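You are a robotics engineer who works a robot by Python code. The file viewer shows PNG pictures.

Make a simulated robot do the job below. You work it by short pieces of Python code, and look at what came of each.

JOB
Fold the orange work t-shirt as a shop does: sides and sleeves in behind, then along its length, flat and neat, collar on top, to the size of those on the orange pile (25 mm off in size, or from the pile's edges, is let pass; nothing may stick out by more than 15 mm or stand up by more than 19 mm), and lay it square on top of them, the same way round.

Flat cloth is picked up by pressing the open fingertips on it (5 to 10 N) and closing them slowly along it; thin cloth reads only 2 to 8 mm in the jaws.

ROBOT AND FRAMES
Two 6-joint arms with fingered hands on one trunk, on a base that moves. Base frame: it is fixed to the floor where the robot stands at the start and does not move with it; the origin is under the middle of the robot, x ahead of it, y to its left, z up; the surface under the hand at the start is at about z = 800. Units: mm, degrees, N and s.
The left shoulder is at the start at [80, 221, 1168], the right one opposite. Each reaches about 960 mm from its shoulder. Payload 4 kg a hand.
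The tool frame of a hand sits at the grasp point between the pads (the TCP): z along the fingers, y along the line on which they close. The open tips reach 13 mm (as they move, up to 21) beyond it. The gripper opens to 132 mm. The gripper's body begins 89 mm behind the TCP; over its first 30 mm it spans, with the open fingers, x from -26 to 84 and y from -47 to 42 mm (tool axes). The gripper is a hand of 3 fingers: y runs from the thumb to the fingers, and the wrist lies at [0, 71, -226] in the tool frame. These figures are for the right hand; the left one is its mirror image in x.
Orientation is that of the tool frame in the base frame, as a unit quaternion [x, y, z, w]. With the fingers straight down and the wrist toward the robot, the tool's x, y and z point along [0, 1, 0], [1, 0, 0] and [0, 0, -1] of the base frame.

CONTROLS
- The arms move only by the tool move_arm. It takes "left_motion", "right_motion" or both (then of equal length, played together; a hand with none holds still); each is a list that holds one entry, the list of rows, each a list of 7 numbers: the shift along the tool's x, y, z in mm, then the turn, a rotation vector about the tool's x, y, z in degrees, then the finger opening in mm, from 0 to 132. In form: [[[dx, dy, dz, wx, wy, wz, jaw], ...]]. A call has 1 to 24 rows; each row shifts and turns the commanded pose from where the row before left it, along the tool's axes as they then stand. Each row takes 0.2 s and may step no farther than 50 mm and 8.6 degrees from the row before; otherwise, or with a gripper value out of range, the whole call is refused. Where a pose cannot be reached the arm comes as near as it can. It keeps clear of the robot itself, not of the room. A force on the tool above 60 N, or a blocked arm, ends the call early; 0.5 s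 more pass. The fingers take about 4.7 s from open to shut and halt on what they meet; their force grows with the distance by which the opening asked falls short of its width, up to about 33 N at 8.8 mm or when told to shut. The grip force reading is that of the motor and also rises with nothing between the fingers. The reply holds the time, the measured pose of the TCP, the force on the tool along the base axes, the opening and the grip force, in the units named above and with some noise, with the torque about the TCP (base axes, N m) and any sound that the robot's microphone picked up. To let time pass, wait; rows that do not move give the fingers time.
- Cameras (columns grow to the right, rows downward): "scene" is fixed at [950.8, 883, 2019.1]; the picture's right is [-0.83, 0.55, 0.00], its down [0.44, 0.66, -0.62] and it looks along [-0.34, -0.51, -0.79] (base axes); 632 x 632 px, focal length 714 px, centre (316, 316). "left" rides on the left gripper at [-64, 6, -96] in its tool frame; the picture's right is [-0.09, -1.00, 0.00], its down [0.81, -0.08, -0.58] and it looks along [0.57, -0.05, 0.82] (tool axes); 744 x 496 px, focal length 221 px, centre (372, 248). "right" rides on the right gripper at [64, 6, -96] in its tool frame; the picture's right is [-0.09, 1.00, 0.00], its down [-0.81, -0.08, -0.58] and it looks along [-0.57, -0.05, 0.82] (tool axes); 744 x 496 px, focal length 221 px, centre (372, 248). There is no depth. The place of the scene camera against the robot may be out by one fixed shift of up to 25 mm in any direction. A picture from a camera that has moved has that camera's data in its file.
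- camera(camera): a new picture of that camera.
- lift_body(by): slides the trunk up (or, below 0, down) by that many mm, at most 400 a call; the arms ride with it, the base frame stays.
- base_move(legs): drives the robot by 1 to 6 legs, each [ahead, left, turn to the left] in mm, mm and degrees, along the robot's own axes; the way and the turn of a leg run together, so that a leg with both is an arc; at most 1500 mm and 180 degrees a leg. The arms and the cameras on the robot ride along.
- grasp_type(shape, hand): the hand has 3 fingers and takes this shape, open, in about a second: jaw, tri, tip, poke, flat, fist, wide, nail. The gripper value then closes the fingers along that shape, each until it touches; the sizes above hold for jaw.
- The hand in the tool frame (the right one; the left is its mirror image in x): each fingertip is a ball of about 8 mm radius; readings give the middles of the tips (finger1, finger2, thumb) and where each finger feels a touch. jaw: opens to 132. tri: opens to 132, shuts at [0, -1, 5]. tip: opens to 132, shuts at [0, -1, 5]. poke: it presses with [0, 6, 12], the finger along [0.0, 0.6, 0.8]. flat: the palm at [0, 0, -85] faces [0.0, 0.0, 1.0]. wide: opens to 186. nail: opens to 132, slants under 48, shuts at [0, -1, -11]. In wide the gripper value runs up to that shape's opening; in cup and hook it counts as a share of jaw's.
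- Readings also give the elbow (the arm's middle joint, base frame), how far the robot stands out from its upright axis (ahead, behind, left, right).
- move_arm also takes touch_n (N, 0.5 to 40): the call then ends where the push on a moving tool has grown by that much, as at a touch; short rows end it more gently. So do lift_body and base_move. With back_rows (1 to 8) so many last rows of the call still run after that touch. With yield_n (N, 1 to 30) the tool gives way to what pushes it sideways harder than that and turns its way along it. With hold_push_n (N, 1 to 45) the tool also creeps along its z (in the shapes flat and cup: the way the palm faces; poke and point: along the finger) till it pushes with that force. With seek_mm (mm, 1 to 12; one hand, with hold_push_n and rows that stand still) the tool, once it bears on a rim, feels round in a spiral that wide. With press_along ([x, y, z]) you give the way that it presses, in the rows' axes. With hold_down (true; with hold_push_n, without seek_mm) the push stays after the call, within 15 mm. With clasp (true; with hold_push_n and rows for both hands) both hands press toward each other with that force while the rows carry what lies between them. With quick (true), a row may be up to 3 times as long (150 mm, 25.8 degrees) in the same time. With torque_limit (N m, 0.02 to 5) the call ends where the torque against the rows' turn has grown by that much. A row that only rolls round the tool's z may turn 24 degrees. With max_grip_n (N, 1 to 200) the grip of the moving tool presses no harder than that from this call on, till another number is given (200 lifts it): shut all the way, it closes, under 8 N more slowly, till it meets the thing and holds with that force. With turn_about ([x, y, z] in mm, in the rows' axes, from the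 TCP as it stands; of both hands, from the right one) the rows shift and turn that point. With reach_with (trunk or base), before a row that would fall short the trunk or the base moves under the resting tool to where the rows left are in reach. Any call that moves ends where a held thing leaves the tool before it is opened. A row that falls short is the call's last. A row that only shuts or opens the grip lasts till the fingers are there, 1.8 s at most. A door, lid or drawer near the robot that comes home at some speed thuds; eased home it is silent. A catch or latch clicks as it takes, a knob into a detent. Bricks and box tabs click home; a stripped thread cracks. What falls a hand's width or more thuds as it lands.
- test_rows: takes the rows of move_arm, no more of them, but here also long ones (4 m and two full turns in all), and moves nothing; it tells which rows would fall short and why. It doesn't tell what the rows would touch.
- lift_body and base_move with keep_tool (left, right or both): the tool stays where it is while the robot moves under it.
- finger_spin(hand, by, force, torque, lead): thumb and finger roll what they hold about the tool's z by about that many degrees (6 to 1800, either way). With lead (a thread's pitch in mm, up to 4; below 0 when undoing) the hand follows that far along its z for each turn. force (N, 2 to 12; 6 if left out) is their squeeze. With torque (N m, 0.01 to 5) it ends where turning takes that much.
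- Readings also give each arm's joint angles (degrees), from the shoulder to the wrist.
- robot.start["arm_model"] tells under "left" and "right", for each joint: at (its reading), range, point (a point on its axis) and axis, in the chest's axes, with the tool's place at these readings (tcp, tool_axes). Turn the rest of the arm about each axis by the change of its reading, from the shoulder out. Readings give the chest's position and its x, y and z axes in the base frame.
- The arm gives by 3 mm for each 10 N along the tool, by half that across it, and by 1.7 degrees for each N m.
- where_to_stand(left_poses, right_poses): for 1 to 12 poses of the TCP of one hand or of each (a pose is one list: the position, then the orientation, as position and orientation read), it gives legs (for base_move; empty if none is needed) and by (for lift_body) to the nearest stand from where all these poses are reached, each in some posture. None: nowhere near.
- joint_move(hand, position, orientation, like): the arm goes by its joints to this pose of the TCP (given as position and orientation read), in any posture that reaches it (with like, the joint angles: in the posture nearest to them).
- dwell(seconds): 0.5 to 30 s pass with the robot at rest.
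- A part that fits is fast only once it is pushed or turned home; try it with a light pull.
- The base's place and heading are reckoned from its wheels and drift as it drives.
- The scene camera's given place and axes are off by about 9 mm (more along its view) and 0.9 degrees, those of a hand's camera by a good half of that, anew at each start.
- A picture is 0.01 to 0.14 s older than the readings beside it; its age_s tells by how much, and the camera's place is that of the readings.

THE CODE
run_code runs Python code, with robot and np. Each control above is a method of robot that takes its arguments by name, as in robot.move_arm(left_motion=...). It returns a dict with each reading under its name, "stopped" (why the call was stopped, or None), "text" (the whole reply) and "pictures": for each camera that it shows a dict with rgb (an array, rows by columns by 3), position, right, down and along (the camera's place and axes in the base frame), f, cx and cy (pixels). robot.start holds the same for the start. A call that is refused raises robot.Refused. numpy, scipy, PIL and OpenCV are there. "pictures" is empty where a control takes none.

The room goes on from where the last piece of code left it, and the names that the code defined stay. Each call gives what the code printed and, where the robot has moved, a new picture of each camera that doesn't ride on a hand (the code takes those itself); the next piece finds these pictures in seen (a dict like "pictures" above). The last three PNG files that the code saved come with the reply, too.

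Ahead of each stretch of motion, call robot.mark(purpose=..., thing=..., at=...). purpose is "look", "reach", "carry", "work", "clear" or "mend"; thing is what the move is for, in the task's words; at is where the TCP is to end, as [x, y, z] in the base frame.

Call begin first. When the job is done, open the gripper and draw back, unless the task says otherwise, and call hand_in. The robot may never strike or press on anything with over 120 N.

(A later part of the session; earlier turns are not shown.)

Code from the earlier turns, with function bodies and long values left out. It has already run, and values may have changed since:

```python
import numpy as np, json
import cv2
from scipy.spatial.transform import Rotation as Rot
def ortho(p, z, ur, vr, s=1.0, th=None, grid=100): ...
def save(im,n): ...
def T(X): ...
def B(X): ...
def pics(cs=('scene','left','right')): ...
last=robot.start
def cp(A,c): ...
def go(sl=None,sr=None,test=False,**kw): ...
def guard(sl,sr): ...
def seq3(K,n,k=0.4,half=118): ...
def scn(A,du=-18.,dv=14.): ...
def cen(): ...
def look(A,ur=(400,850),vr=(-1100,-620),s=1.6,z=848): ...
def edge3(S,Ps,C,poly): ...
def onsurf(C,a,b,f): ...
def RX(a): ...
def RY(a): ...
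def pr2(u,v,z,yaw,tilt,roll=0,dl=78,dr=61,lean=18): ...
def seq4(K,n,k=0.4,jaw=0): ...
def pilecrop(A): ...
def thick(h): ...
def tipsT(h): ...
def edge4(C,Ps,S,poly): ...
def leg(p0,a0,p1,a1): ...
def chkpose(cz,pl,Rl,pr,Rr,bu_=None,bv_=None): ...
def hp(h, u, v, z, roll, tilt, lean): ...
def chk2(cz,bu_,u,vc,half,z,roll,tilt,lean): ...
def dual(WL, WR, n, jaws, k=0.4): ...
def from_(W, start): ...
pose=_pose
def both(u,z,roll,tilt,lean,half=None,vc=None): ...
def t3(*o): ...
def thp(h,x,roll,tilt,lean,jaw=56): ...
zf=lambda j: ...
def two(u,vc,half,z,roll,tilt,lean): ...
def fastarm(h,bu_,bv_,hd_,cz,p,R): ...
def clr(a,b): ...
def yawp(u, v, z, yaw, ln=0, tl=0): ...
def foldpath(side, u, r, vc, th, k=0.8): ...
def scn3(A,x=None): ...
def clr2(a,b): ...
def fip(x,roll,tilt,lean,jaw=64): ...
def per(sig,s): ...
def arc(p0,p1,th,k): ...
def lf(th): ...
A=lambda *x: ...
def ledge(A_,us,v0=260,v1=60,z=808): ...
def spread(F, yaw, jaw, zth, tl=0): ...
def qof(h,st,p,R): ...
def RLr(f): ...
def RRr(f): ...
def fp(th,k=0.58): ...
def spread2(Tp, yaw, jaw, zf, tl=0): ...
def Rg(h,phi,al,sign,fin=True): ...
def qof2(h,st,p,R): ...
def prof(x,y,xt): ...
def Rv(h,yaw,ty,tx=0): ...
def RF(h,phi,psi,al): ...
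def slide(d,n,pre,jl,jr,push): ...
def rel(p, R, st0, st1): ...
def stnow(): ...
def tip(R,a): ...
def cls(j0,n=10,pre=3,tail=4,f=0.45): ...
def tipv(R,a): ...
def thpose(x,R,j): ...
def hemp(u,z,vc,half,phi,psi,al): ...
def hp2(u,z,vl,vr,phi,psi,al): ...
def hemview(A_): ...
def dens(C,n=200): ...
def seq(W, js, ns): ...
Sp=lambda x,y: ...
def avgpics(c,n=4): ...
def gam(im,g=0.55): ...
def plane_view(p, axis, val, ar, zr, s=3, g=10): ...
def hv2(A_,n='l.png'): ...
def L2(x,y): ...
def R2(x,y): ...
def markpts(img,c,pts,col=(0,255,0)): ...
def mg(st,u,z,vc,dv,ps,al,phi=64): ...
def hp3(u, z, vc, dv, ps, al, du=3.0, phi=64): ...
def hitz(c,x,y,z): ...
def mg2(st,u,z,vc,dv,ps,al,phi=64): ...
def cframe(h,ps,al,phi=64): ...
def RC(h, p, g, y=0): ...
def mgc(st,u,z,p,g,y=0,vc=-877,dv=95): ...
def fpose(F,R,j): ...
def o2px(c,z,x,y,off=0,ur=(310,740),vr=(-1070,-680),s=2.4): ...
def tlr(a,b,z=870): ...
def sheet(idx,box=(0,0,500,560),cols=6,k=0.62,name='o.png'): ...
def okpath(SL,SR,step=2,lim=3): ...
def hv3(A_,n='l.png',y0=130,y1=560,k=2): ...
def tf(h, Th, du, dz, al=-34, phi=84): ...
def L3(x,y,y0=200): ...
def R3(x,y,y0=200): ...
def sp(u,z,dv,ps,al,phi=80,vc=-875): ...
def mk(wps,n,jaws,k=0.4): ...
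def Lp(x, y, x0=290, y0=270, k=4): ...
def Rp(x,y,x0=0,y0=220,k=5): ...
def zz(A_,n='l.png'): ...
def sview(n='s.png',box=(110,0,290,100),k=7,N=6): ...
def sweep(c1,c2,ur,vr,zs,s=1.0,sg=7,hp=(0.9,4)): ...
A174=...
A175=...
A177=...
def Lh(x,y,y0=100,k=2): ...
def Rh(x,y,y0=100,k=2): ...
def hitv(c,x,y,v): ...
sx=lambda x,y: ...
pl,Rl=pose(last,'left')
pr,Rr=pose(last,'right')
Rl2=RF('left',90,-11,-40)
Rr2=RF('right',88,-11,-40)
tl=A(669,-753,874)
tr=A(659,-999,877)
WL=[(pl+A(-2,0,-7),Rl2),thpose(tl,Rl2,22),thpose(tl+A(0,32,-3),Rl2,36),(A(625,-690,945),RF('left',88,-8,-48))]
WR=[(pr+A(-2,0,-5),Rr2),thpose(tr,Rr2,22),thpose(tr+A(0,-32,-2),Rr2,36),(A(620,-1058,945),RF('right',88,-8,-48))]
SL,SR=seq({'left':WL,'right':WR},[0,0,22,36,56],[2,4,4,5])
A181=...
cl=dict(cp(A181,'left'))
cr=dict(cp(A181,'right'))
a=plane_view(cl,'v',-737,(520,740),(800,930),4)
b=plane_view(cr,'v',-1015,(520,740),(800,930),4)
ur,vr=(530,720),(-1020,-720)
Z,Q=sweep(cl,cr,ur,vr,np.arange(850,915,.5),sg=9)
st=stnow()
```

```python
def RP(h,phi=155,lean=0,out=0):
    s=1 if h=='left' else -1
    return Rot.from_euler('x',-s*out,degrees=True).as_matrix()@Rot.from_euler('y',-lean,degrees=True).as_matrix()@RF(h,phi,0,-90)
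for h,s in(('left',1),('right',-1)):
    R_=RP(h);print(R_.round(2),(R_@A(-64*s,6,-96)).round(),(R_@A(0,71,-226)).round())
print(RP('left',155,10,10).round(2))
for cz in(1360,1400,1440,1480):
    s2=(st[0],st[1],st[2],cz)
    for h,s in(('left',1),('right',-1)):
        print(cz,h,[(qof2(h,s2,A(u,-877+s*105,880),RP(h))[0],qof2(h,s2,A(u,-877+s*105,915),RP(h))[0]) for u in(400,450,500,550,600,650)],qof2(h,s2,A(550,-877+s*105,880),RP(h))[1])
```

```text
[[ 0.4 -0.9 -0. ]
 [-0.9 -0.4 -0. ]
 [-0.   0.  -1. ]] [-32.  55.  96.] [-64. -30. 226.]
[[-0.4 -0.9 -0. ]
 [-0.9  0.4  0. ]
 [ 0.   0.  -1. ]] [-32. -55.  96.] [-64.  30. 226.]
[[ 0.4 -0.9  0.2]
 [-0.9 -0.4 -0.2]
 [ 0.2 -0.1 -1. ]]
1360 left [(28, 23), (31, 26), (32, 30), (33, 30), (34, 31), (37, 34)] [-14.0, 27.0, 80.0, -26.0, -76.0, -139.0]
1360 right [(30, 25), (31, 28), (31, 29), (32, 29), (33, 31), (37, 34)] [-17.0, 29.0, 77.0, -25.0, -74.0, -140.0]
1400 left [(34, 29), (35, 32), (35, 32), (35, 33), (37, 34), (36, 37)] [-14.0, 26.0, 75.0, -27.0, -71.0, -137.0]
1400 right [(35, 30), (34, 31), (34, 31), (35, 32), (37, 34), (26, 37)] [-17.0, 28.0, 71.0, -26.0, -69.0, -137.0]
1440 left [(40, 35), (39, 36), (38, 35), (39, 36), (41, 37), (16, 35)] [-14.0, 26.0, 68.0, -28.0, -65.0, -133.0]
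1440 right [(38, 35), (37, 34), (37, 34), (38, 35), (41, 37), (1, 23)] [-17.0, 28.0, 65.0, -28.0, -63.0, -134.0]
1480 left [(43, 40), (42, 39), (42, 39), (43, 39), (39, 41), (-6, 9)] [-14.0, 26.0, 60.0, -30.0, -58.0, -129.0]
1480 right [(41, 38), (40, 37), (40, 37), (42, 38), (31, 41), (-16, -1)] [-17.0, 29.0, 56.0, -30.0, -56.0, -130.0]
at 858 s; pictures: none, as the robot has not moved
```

```python
VC=-875
WL=[(A(590,VC+160,985),RF('left',120,-6,-70)),(A(545,VC+112,1005),RP('left'))]
WR=[(A(590,VC-160,985),RF('right',120,-6,-70)),(A(545,VC-112,1005),RP('right'))]
SL,SR=dual(WL,WR,14,[55,55,50],k=0.25)
if okpath(SL,SR) and guard(SL,SR):
    robot.mark(purpose='reach',thing='orange t-shirt: pat it flat',at=list(B(A(545,VC+112,1005))))
    r=go(SL,SR)
    A182=pics();sc=sview()
    save(np.vstack([cv2.resize(A182[h]['rgb'],None,fx=1.8,fy=1.8,interpolation=cv2.INTER_CUBIC) for h in('left','right')]),'l.png')
    save(np.hstack([ortho(cp(A182,h),880,(320,740),(-1050,-700),2.6,grid=20) for h in('left','right')]),'o.png')
```

```text
[19, 17, 15, 15, 17, 19, 21, 22] [20, 19, 18, 17, 19, 21, 23, 24]
t 861.7 stopped None base [-447.7, -752.9, -25.1] chest [-442.4, -755.2, 1359.5]
  left T [ 544.  -762.7 1005.5] F [ 1.3 -3.9 -1.4] gap 50.6 gf 0.0 q [-13.9, 31.3, 0.0, 95.3, -25.2, -93.5, -148.4]
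  right T [ 545.1 -987.3 1005.1] F [ 0.4  0.4 -0.3] gap 51.0 gf 0.2 q [-16.5, 33.0, 0.0, 92.3, -24.4, -91.7, -148.8]
at 862 s; pictures: scene, s.png, l.png, o.png
```

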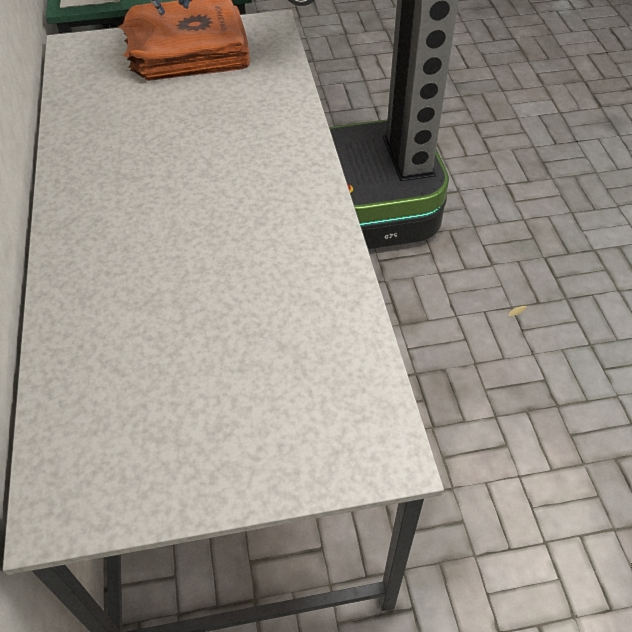

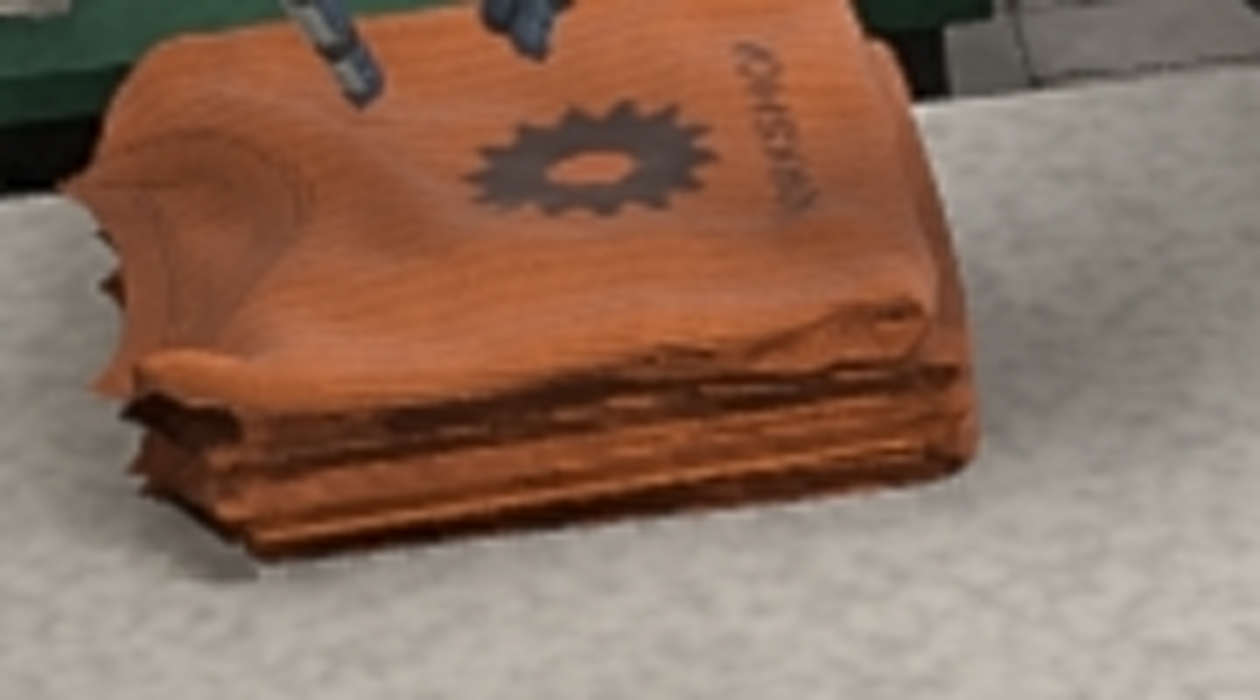

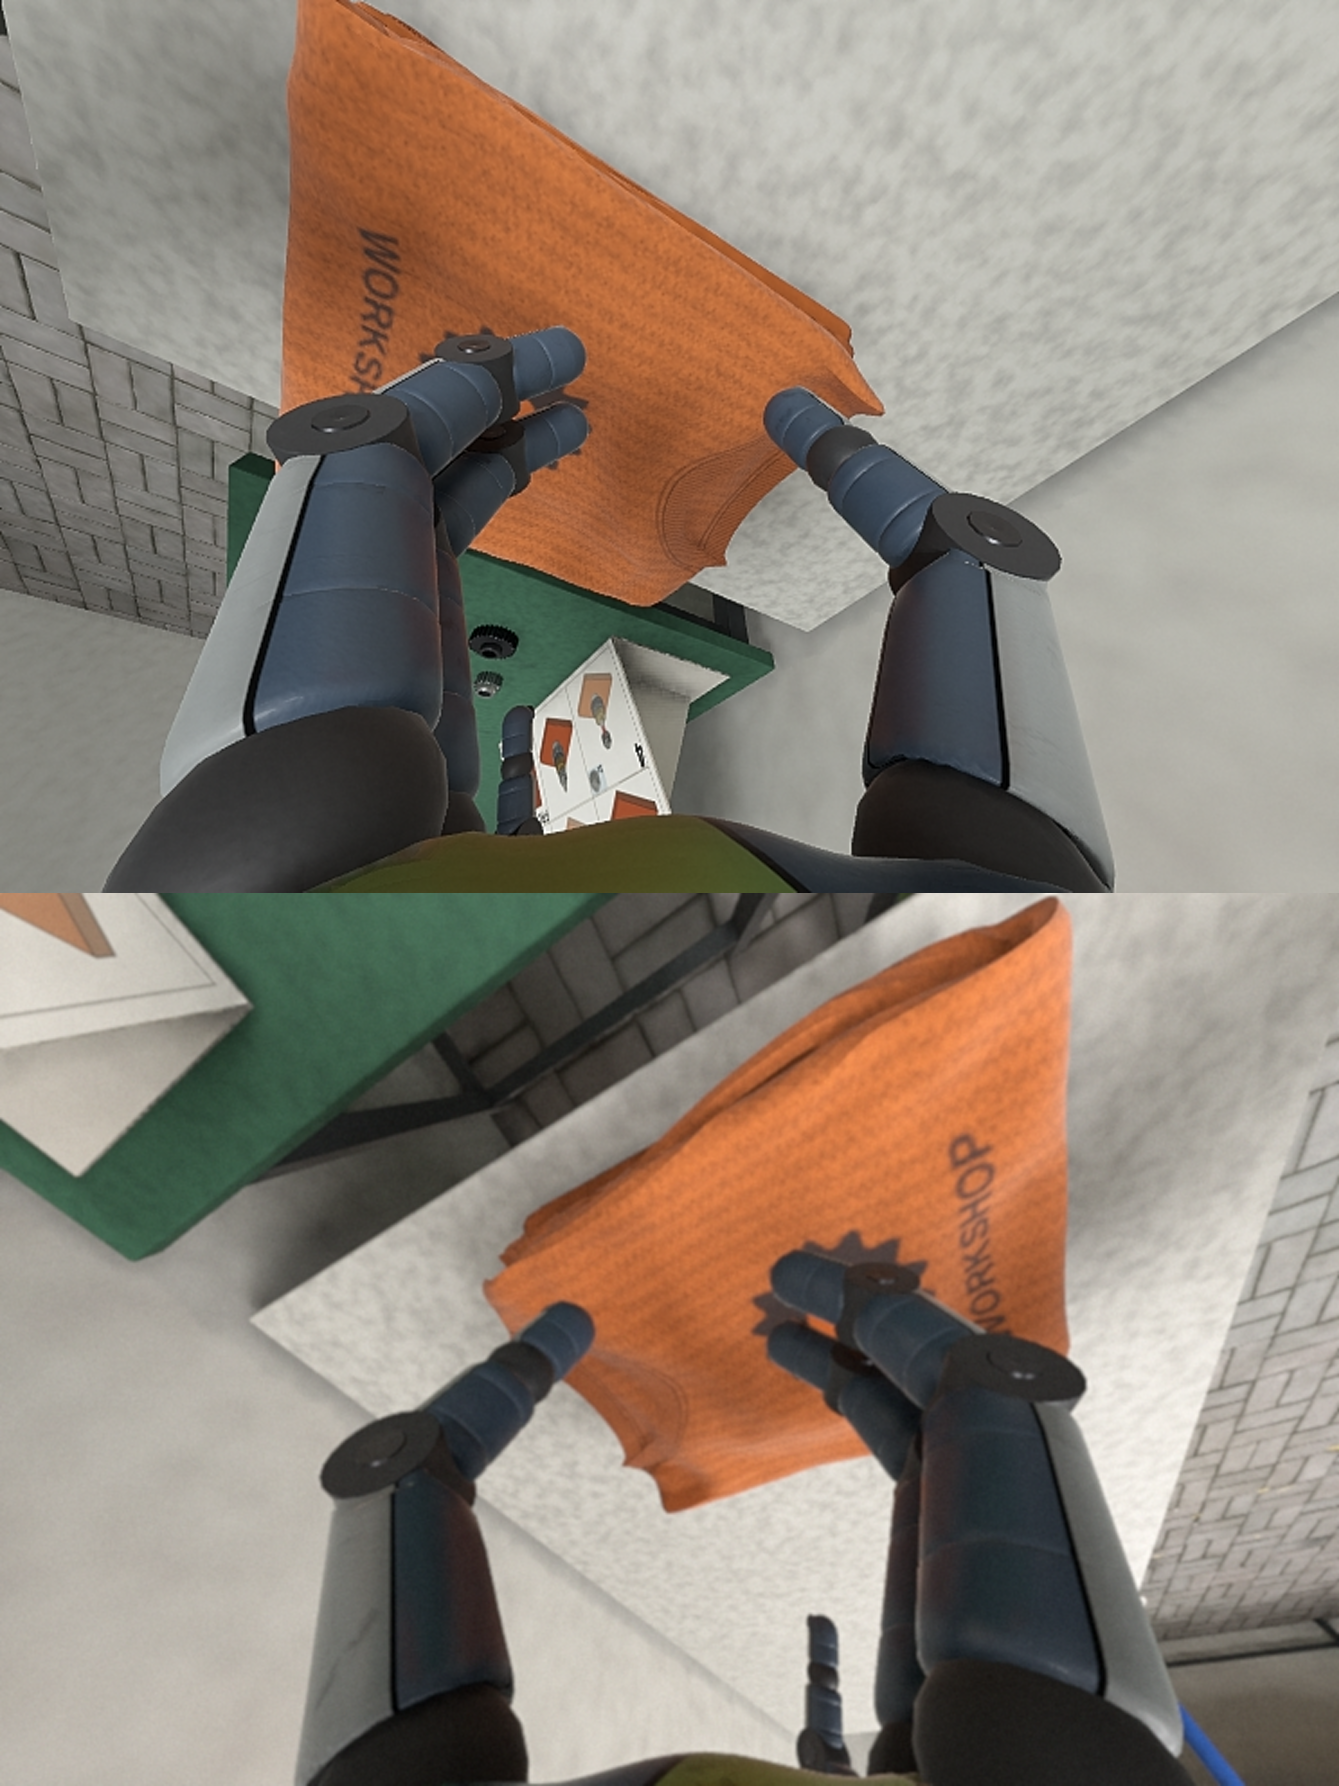

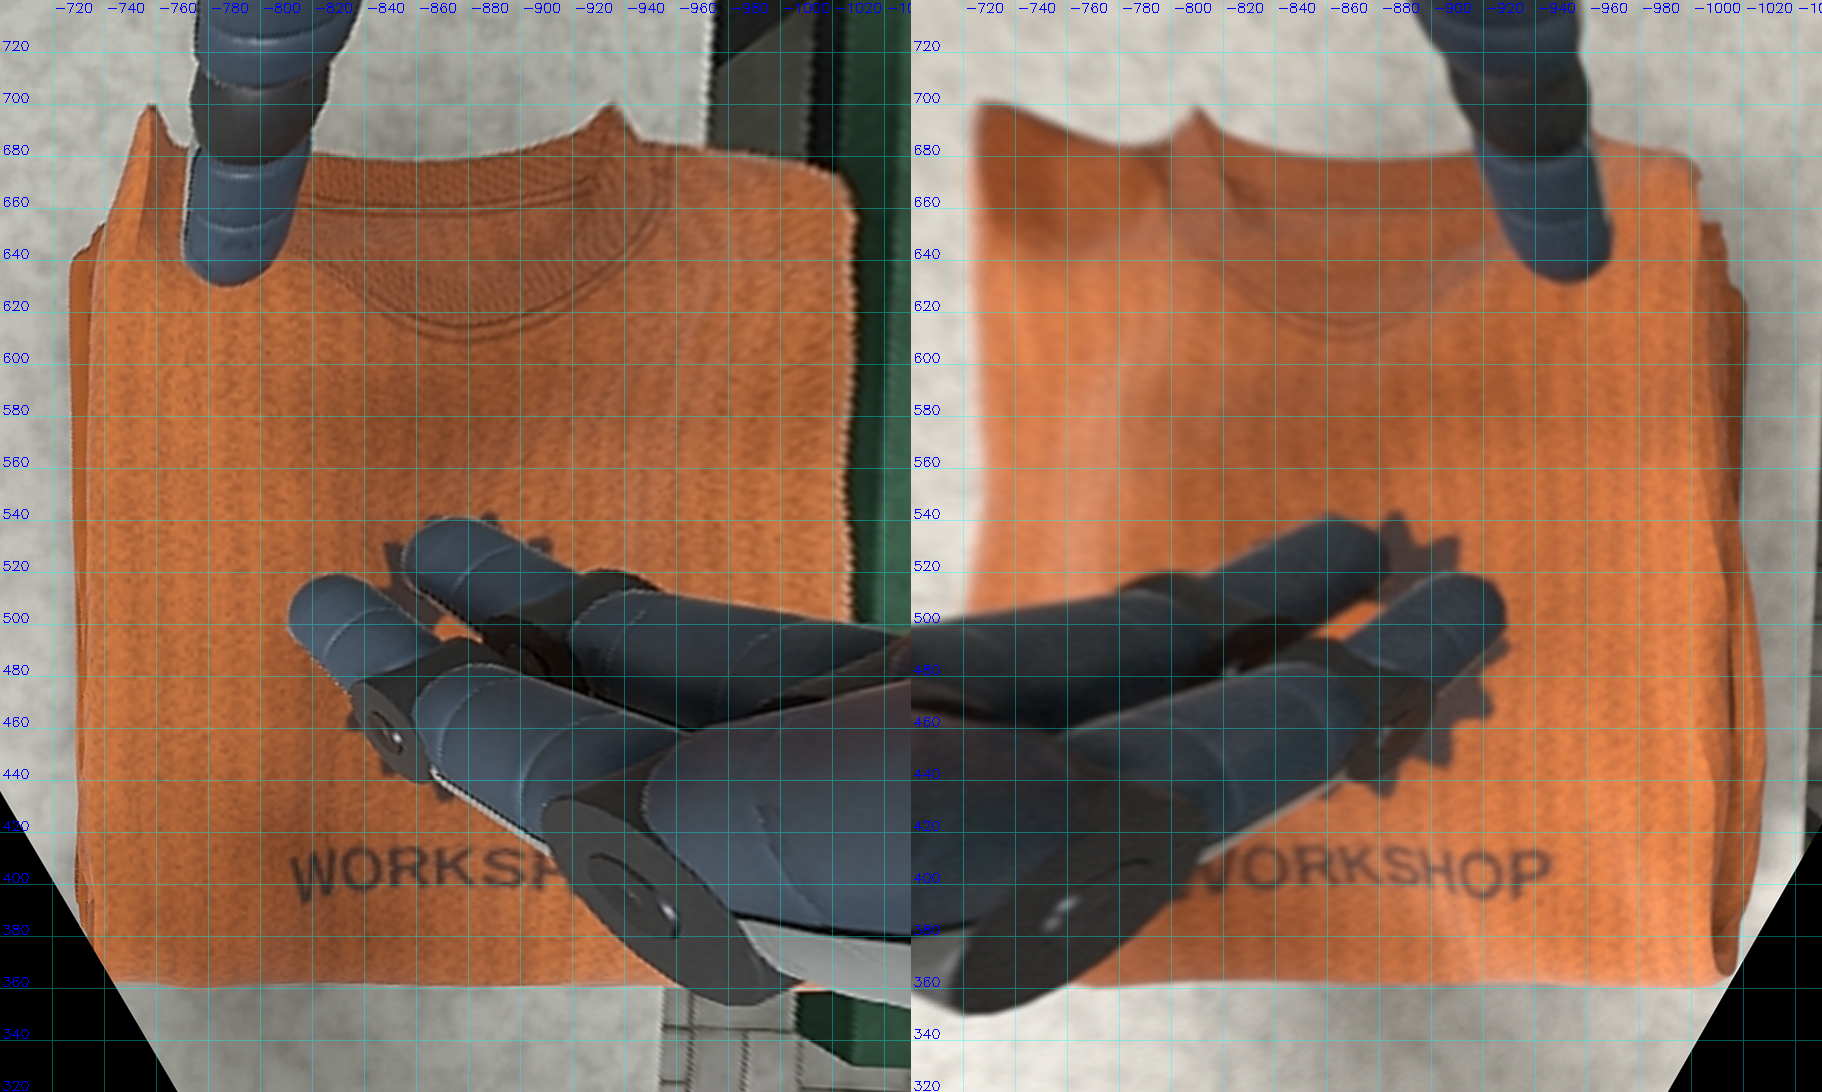

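```python
cl=dict(cp(A182,'left'));cr=dict(cp(A182,'right'));cl['rgb']=avgpics('left',4).astype(np.uint8);cr['rgb']=avgpics('right',8).astype(np.uint8)
print(T(cl['position']),T(cr['position']))
a=np.rot90(ortho(cr,862,(330,720),(-1050,-980),4.6,grid=10),-1);b=np.rot90(ortho(cl,862,(330,720),(-780,-710),4.6,grid=10),-1)
save(np.vstack([b,a]),'o.png')
save(np.vstack([plane_view(cp(k,'right'),'v',-1024,(400,700),(800,920),4) for k in(A174,A175,A177)]),'p.png')
ur,vr=(340,720),(-1020,-720)
Z,Q=sweep(cl,cr,ur,vr,np.arange(855,912,.5),sg=9)
print('    ',*['%5d'%v for v in range(-740,-1011,-15)])
for u in range(700,350,-15):
    print(u,' ',*[('%5d'%Z[ur[1]-u,vr[1]-v] if Q[ur[1]-u,vr[1]-v]>0.42 else '    .') for v in range(-740,-1011,-15)])
```

```text
[ 514.1 -715.  1104.4] [  514.6 -1043.5  1101.7]
      -740  -755  -770  -785  -800  -815  -830  -845  -860  -875  -890  -905  -920  -935  -950  -965  -980  -995 -1010
700       .     .     .     .     .     .   896   861   858   865   866     .     .     .     .     .   861     .     .
685       .     .     .     .     .     .     .   865   865   873   871     .     .     .     .     .   904     .     .
670       .     .   862     .     .     .     .     .   876   881   875     .     .     .     .     .     .     .     .
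655       .     .   884     .     .     .     .     .     .   898   880     .     .     .     .     .     .   875   874
640     882   860   907     .     .     .     .     .     .     .     .     .     .     .     .     .     .   895   896
625     881   881   870     .   903   888   887   886   884     .     .     .     .     .     .     .     .   895   897
610     880   878   887   887   902   889   889   888   886   855   892     .   855   855     .     .     .   895   894
595       .   878   886   902   909   891   890   889     .   865   893   895     .     .     .     .     .     .   893
580     863   886   894   901     .   893   857   856     .   894   894     .     .   886     .   856     .     .   890
565     864   886   859   858   868   878   895   895   894     .     .     .     .   884     .   855   865     .   889
550       .     .   860   859   897   897     .     .   883   882   882   883   883   904   881   880   855   890   889
535       .     .     .     .   898   897     .     .   887   890   881   881   882   896   880   881     .   891   891
520       .     .     .     .     .   901     .     .     .     .     .     .     .   897     .     .     .     .   891
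505       .     .     .     .     .     .     .     .     .     .     .     .     .     .     .     .     .     .     .
490       .     .     .     .     .     .     .   911     .     .     .     .     .     .     .     .     .     .     .
475       .     .     .     .     .     .     .     .     .     .     .     .     .     .     .     .     .     .     .
460       .     .     .     .     .     .     .     .     .     .     .     .     .     .     .     .     .     .     .
445       .     .     .     .     .     .     .     .     .     .     .     .     .     .     .     .     .     .     .
430       .     .     .     .     .     .     .     .   871     .     .     .     .     .     .     .     .     .     .
415       .     .     .     .     .     .   882   881   881   881   883     .     .     .     .     .     .     .     .
400       .     .     .     .     .     .   883   881   880   880   881     .     .     .     .     .     .     .     .
385       .     .     .     .     .     .   883   881   880   879   879     .     .     .     .     .     .     .     .
370       .     .     .     .     .   907   883   881   880     .     .     .     .     .     .     .     .     .     .
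355       .     .     .     .     .   855   874   874     .     .     .     .     .     .     .     .     .     .     .
at 862 s; pictures: o.png, p.png
```

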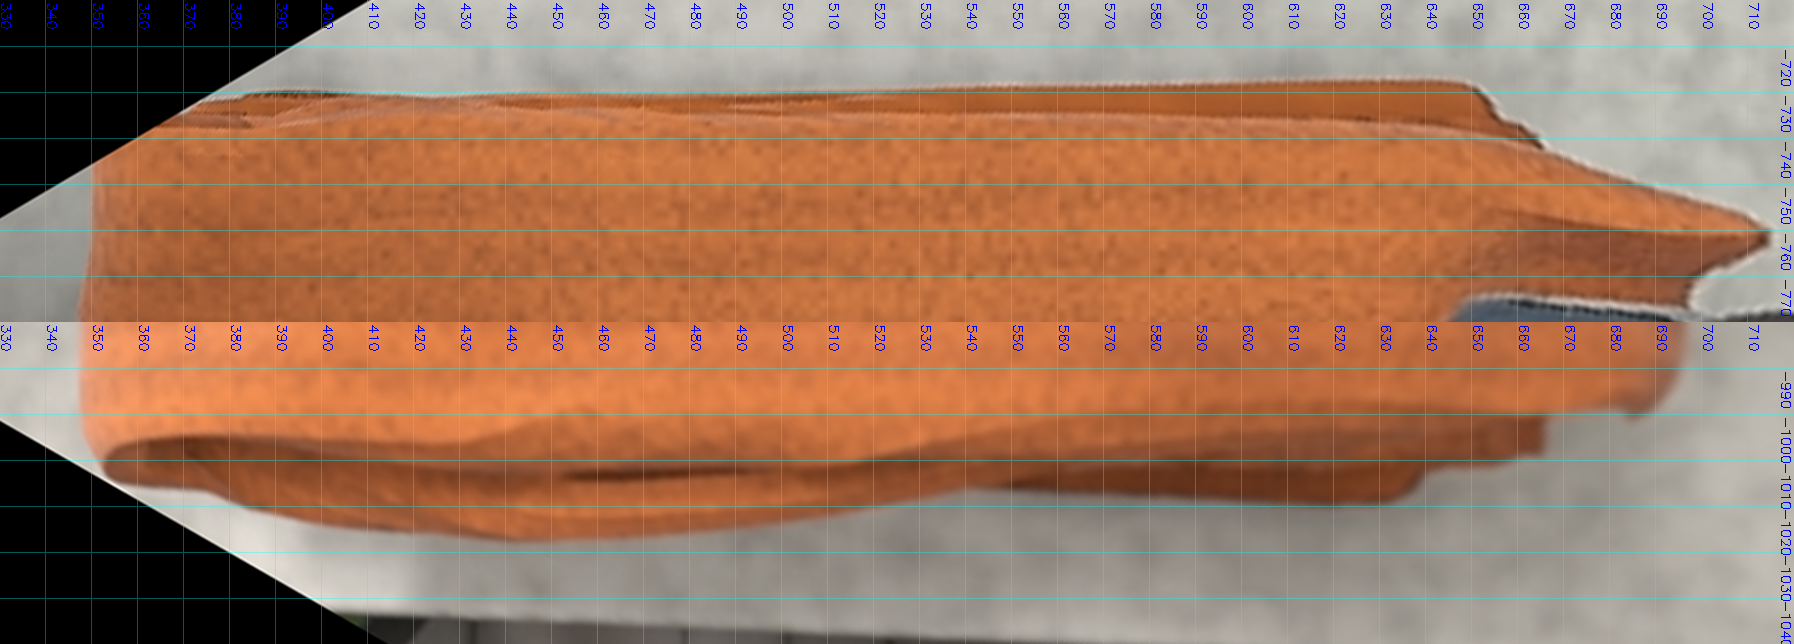

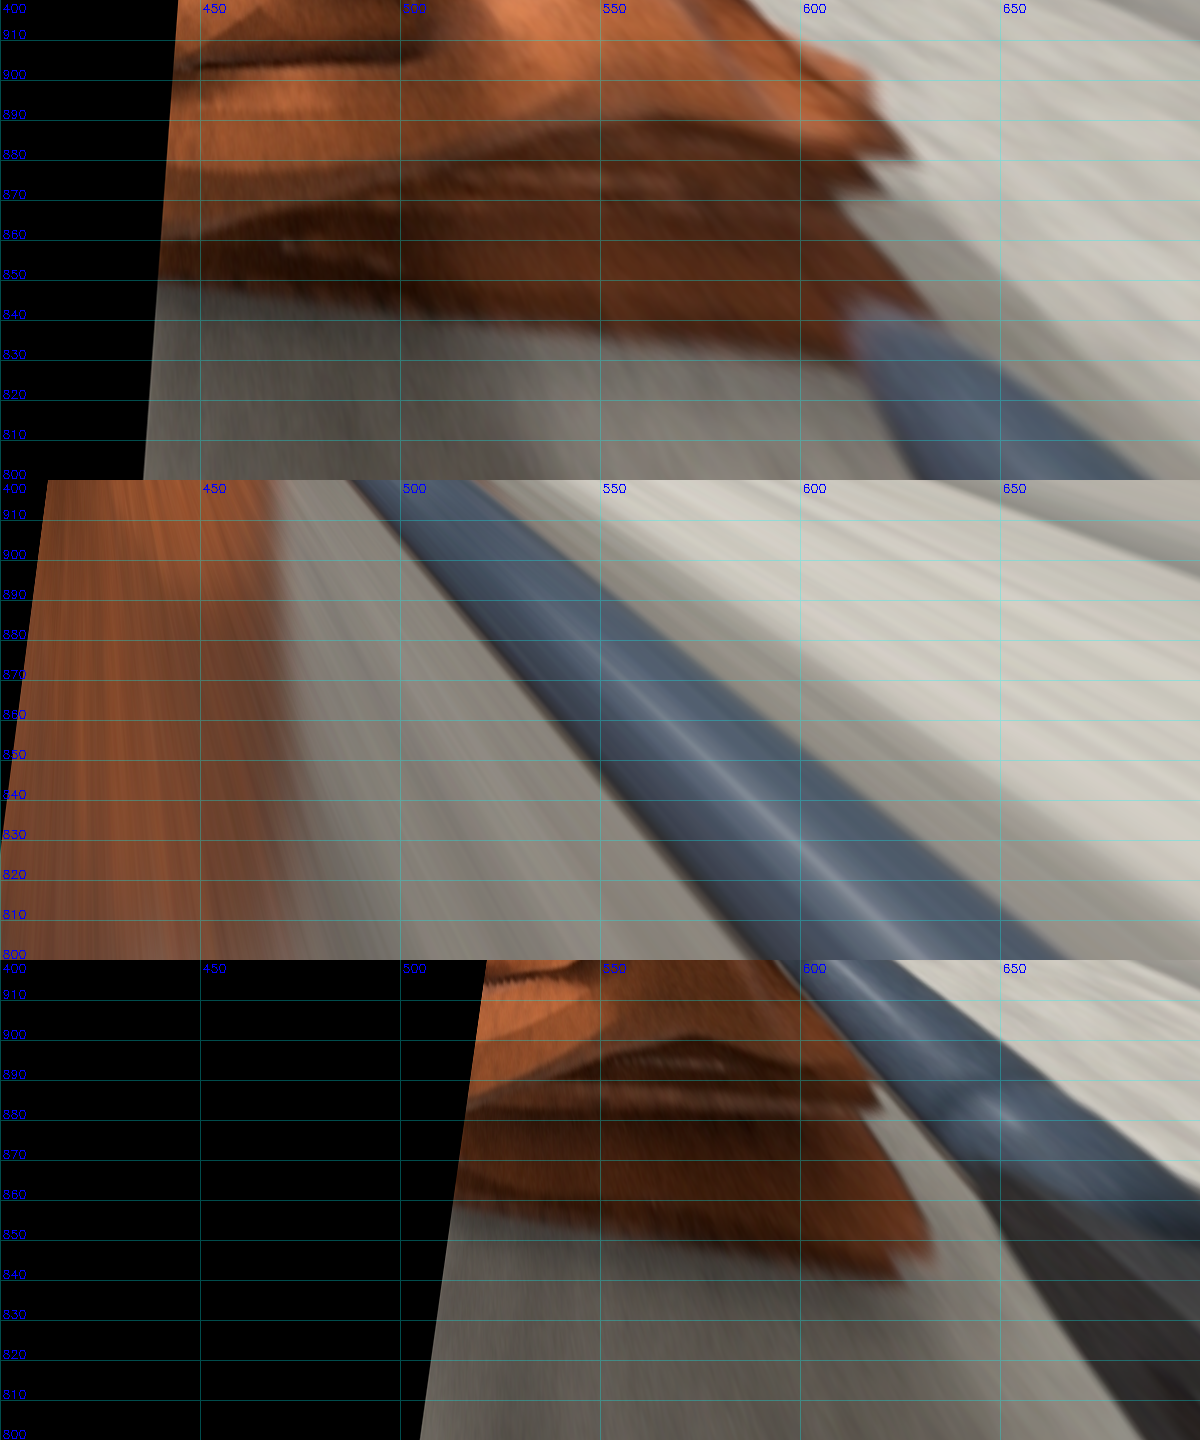

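```python
def pats(PL,PR,first=5,hover=914,jaw=50,lastup=True):
    # P*: lists of (u,v,z,R)
    W={'left':[],'right':[]};ns=[]
    n=len(PL or PR)
    for i in range(n):
        for h,P in(('left',PL),('right',PR)):
            if P is None: continue
            u,v,z,R_=P[i]
            W[h]+=[(A(u,v,hover),R_),(A(u,v,z),R_),(A(u,v,z),R_)]+([(A(u,v,hover-6),R_)] if (lastup or i<n-1) else [])
        ns+=[first if i==0 else 2,2,1]+([2] if (lastup or i<n-1) else [])
    W={h:w for h,w in W.items() if w}
    return seq(W,[jaw]*(len(ns)+1),ns)
RLv,RRv=RP('left'),RP('right')
PL=[(646,-772,876,RP('left',155,-7)),(562,-800,881,RLv),(520,-772,880.5,RLv)]
PR=[(636,-974,878,RP('right',155,-5)),(580,-982,880,RRv),(508,-978,880.5,RRv)]
SL,SR=pats(PL,PR,first=5)
print(len(SL))
if okpath(SL,SR) and guard(SL,SR):
    robot.mark(purpose='work',thing='orange t-shirt: pat it flat',at=list(B(A(520,-772,880))))
    r=go(SL,SR)
    A183=pics();sc=sview()
```

```text
24
[26, 29, 32, 33, 34, 32, 34, 35, 34, 30, 32, 32, 30] [26, 29, 33, 35, 35, 31, 31, 32, 31, 29, 31, 31, 30]
t 867.8 stopped None base [-447.8, -752.9, -25.1] chest [-442.9, -754.9, 1359.5]
  left T [ 520.2 -771.9  907.5] F [ 0.8 -3.9 -1. ] gap 50.2 gf 0.0 q [-15.5, 22.4, 0.0, 92.2, -25.7, -83.2, -141.9]
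  right T [ 508.6 -977.6  908.2] F [ 0.5  0.1 -1.3] gap 50.9 gf 0.1 q [-18.4, 22.7, 0.0, 91.8, -25.5, -83.0, -142.6]
at 868 s; pictures: scene, s.png
```

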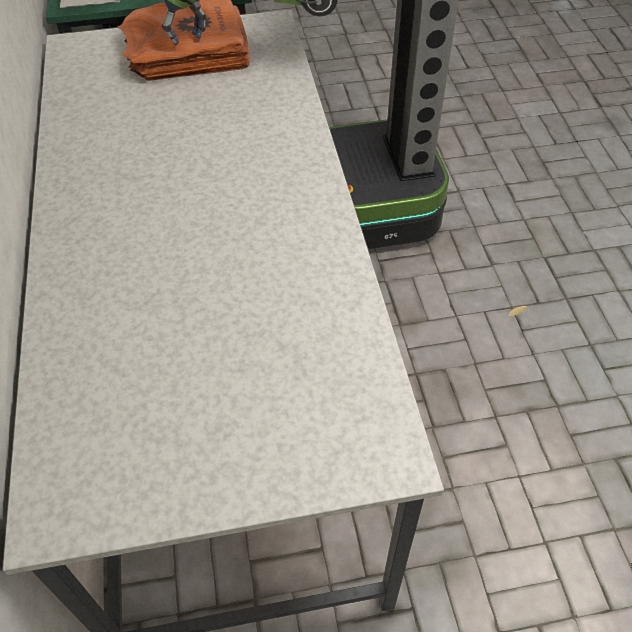

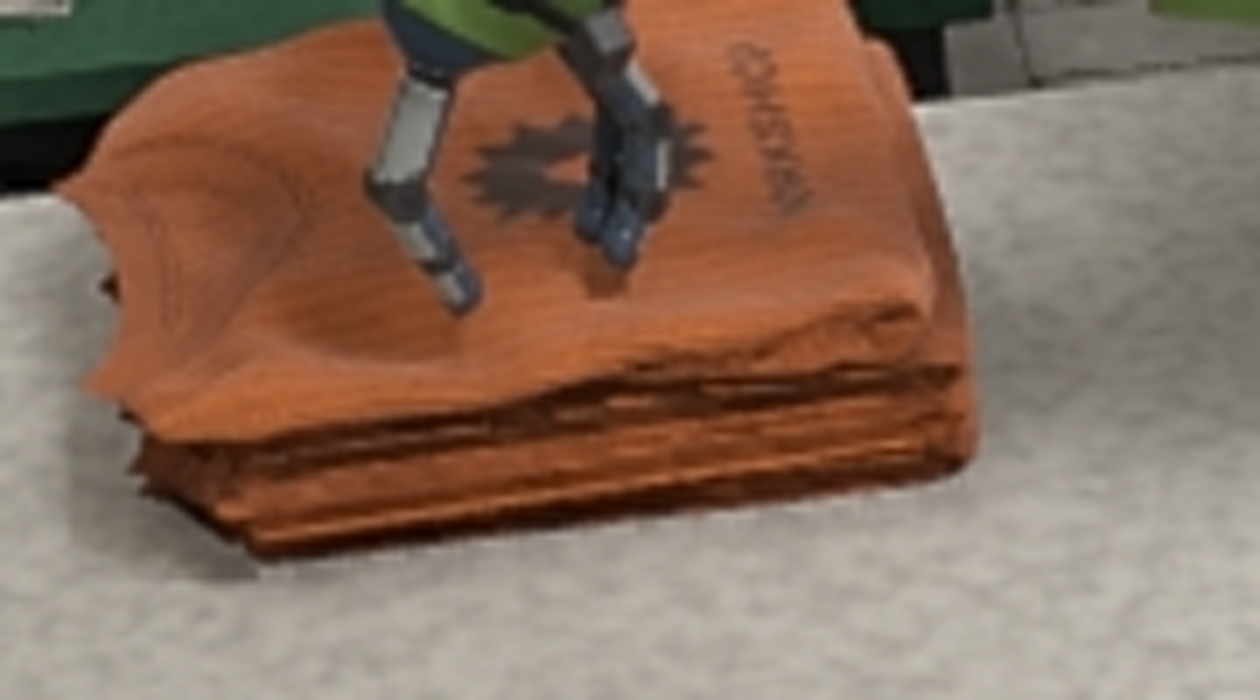

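```python
sc183=sc.copy()
WL=[(A(424,-774,914),RLv),(A(424,-774,879),RLv),(A(410,-774,879),RLv),(A(410,-774,879),RLv),(A(410,-776,912),RLv)]
WR=[(A(422,-976,914),RRv),(A(422,-976,879),RRv),(A(410,-976,879),RRv),(A(410,-976,879),RRv),(A(410,-974,912),RRv)]
SL,SR=seq({'left':WL,'right':WR},[50]*6,[4,3,4,1,2])
if okpath(SL,SR) and guard(SL,SR):
    r=go(SL,SR)
    A184=pics();sc=avgpics('scene',6).astype(np.uint8)
    save(np.vstack([cv2.resize(k[0:85,110:265],None,fx=8,fy=8,interpolation=cv2.INTER_CUBIC) for k in (sc183,sc)]),'s.png')
    save(np.vstack([cv2.resize(A184[h]['rgb'][::-1,::-1][120:],None,fx=1.8,fy=1.8,interpolation=cv2.INTER_CUBIC) for h in('left','right')]),'l.png')
```

```text
[29, 25, 26, 30, 29, 29, 27, 24] [29, 26, 27, 31, 30, 30, 29, 25]
t 871.9 stopped None base [-447.8, -752.8, -25.1] chest [-443.7, -754.6, 1359.5]
  left T [ 410.3 -776.7  911.7] F [ 1.2 -4.3 -1.3] gap 51.0 gf 0.1 q [-20.8, 8.5, 0.0, 112.6, -28.5, -91.6, -140.4]
  right T [ 410.2 -973.7  912.3] F [ 0.9  0.6 -0.9] gap 49.9 gf 0.2 q [-22.6, 9.9, 0.0, 111.0, -27.1, -90.4, -141.9]
at 872 s; pictures: scene, s.png, l.png
```

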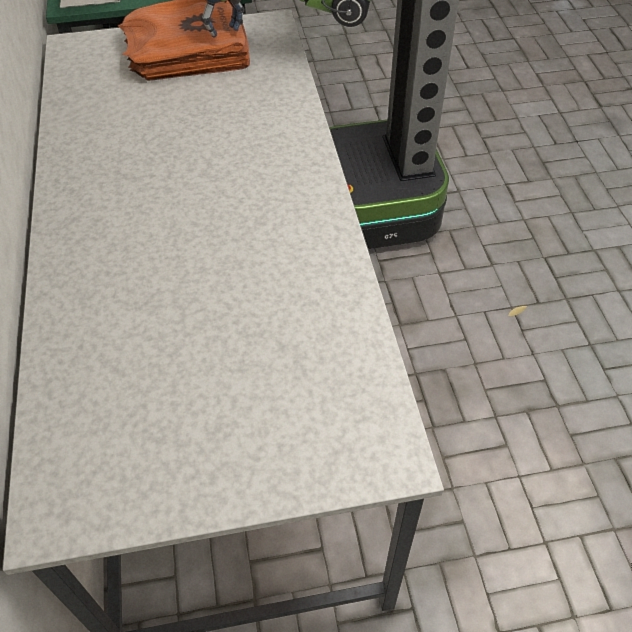

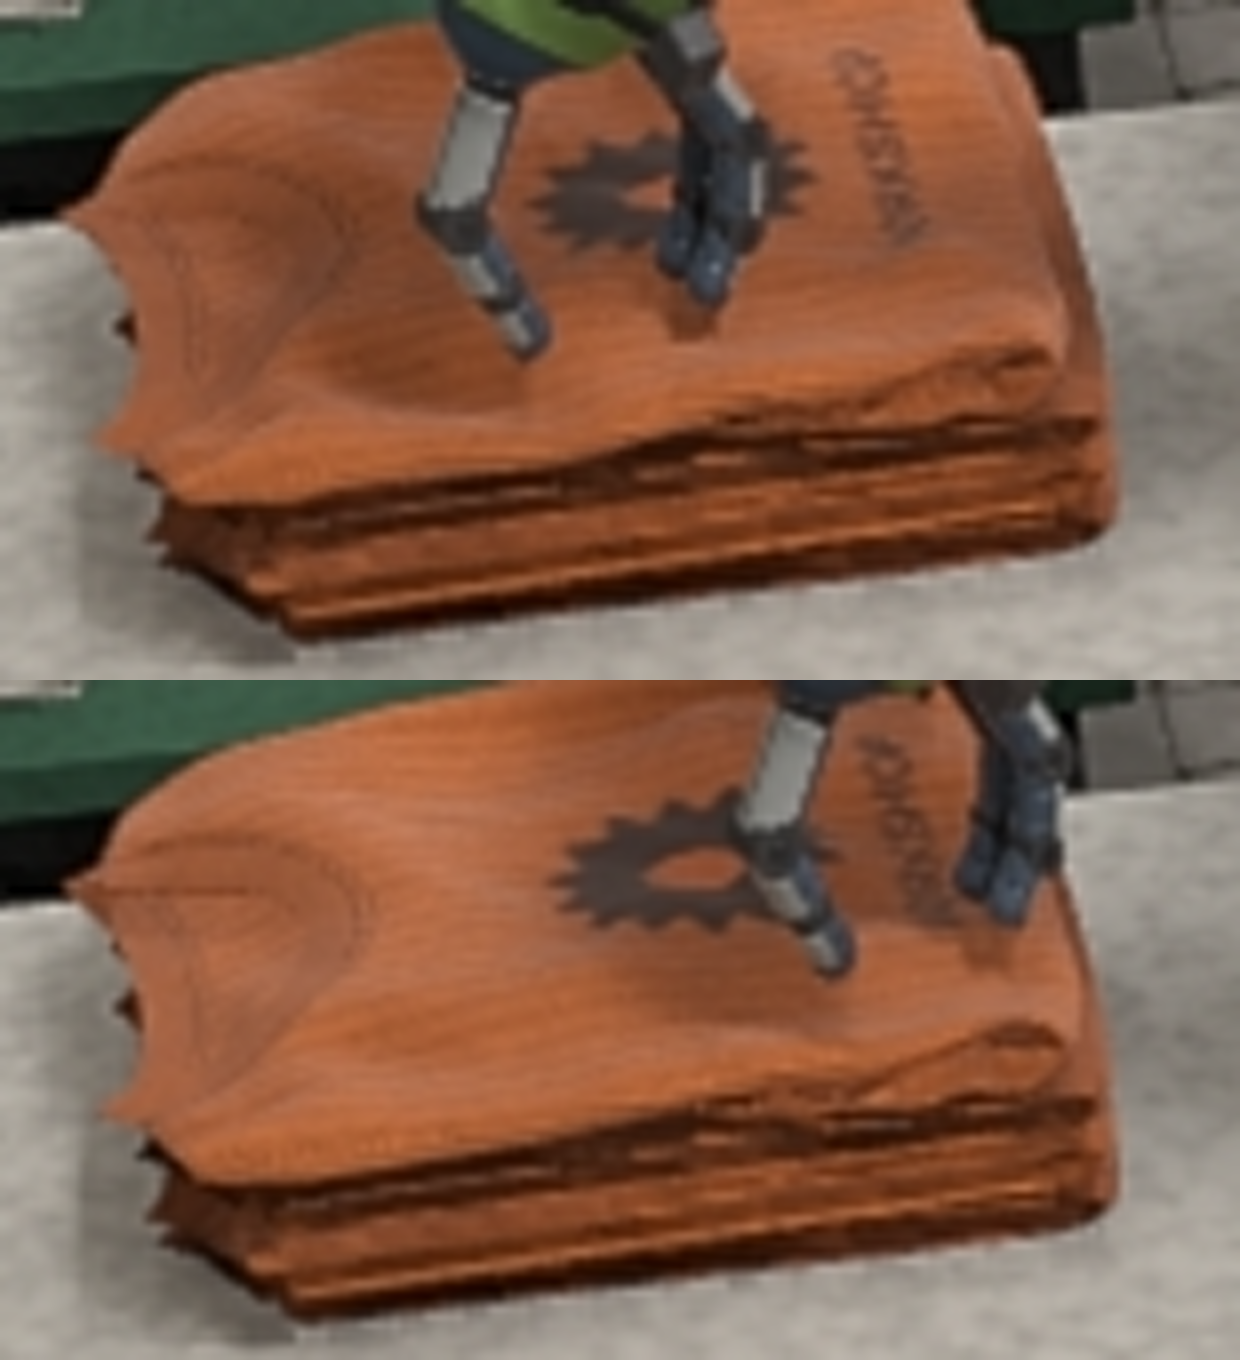

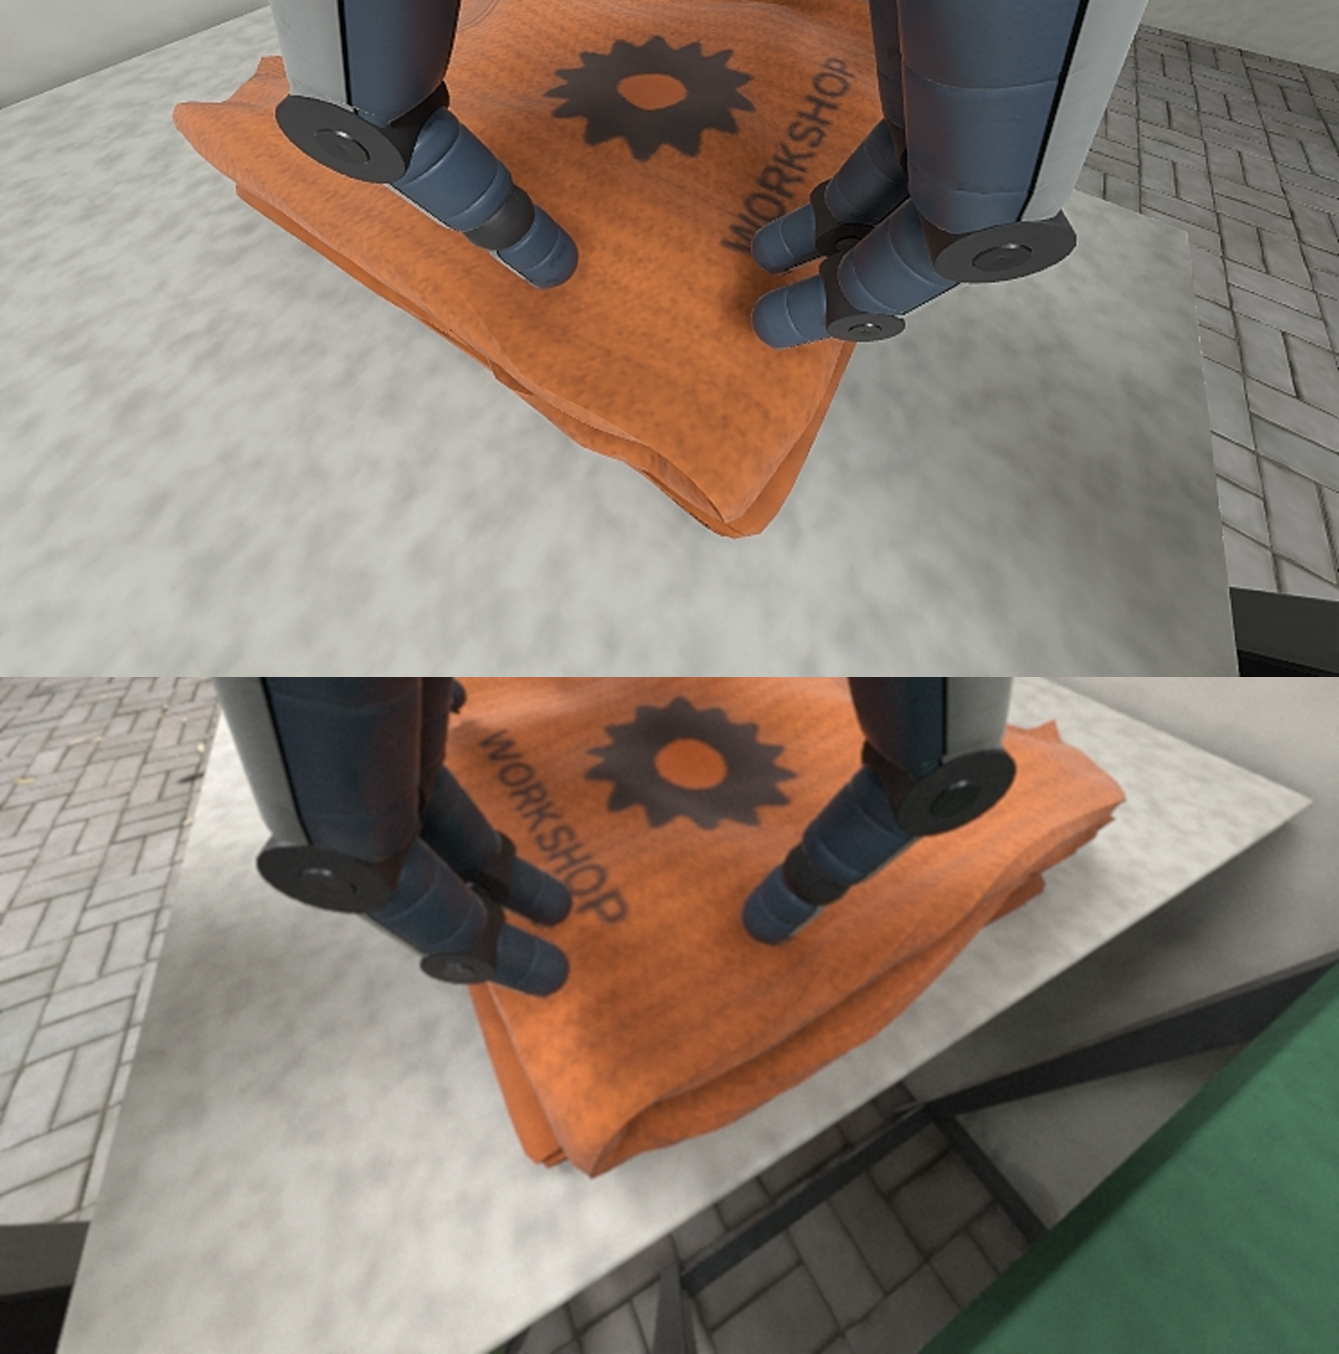

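```python
cl=dict(cp(A184,'left'));cr=dict(cp(A184,'right'));cl['rgb']=avgpics('left',4).astype(np.uint8);cr['rgb']=avgpics('right',8).astype(np.uint8)
print(T(cl['position']),T(cr['position']))
save(np.hstack([ortho(cl,870,(320,560),(-900,-700),4,grid=20),ortho(cr,865,(320,560),(-1050,-850),4,grid=20)]),'o.png')
S=dict(scn3(A184));S['rgb']=sc
save(plane_view(S,'v',-736,(330,730),(800,920),4),'p.png')
ur,vr=(340,720),(-1020,-720)
def hmap(cl,cr,thr=0.45,u1=700,u0=345):
    Z,Q=sweep(cl,cr,ur,vr,np.arange(855,912,.5),sg=9)
    print('    ',*['%5d'%v for v in range(-740,-1011,-15)])
    for u in range(u1,u0,-15):
        print(u,' ',*[('%5d'%Z[ur[1]-u,vr[1]-v] if Q[ur[1]-u,vr[1]-v]>thr else '    .') for v in range(-740,-1011,-15)])
hmap(cl,cr,u1=595)
```

```text
[ 380.7 -728.7 1010.6] [  380.3 -1030.8  1008.6]
      -740  -755  -770  -785  -800  -815  -830  -845  -860  -875  -890  -905  -920  -935  -950  -965  -980  -995 -1010
595     891   890   890     .     .     .     .     .     .     .     .     .     .     .     .     .     .     .   891
580       .   890   862     .     .     .     .     .     .     .     .     .     .     .   909     .   899     .   892
565     890   890   884     .     .     .     .     .   890     .     .     .     .     .     .     .   898     .   892
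550       .   891     .     .     .     .     .     .     .   872   871     .     .     .     .     .     .     .   892
535       .     .     .     .     .     .     .   886   883   882   881   881     .     .     .     .   907     .   893
520       .   894     .     .     .     .     .   886   883   881   881   881   881     .     .     .   907     .   893
505     867   895   895     .     .     .   890   887   886   884   880   881   881   881     .     .     .     .     .
490       .   883   883     .     .   890   890   890   887   886   880   880   881   881     .     .     .   898     .
475       .   897     .     .   889   889   888   888   885   885   881   881   883   883     .     .     .     .   864
460     858   897     .     .     .   888   887   886   885   884   882     .   886     .     .     .     .     .   864
445     858     .   884   882   882     .   886   886   888   888   886   885   886     .   890     .     .     .     .
430       .     .   908   908     .     .     .   885   888   888   885   885   885   890   889     .   905     .     .
415       .     .   885   895   888   888     .   880   880   880   887     .   888   888     .     .   885     .   860
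400       .     .     .   886   888   887     .   880   879   879   880     .     .     .   887     .     .     .     .
385       .     .     .     .     .     .     .     .     .   886   909   905   905     .     .     .     .     .     .
370       .     .     .     .     .     .   897     .     .   893   910   908   890     .     .     .     .     .     .
355       .     .     .     .     .     .     .     .   892   892     .   890   890     .     .     .     .     .   858
at 872 s; pictures: o.png, p.png
```

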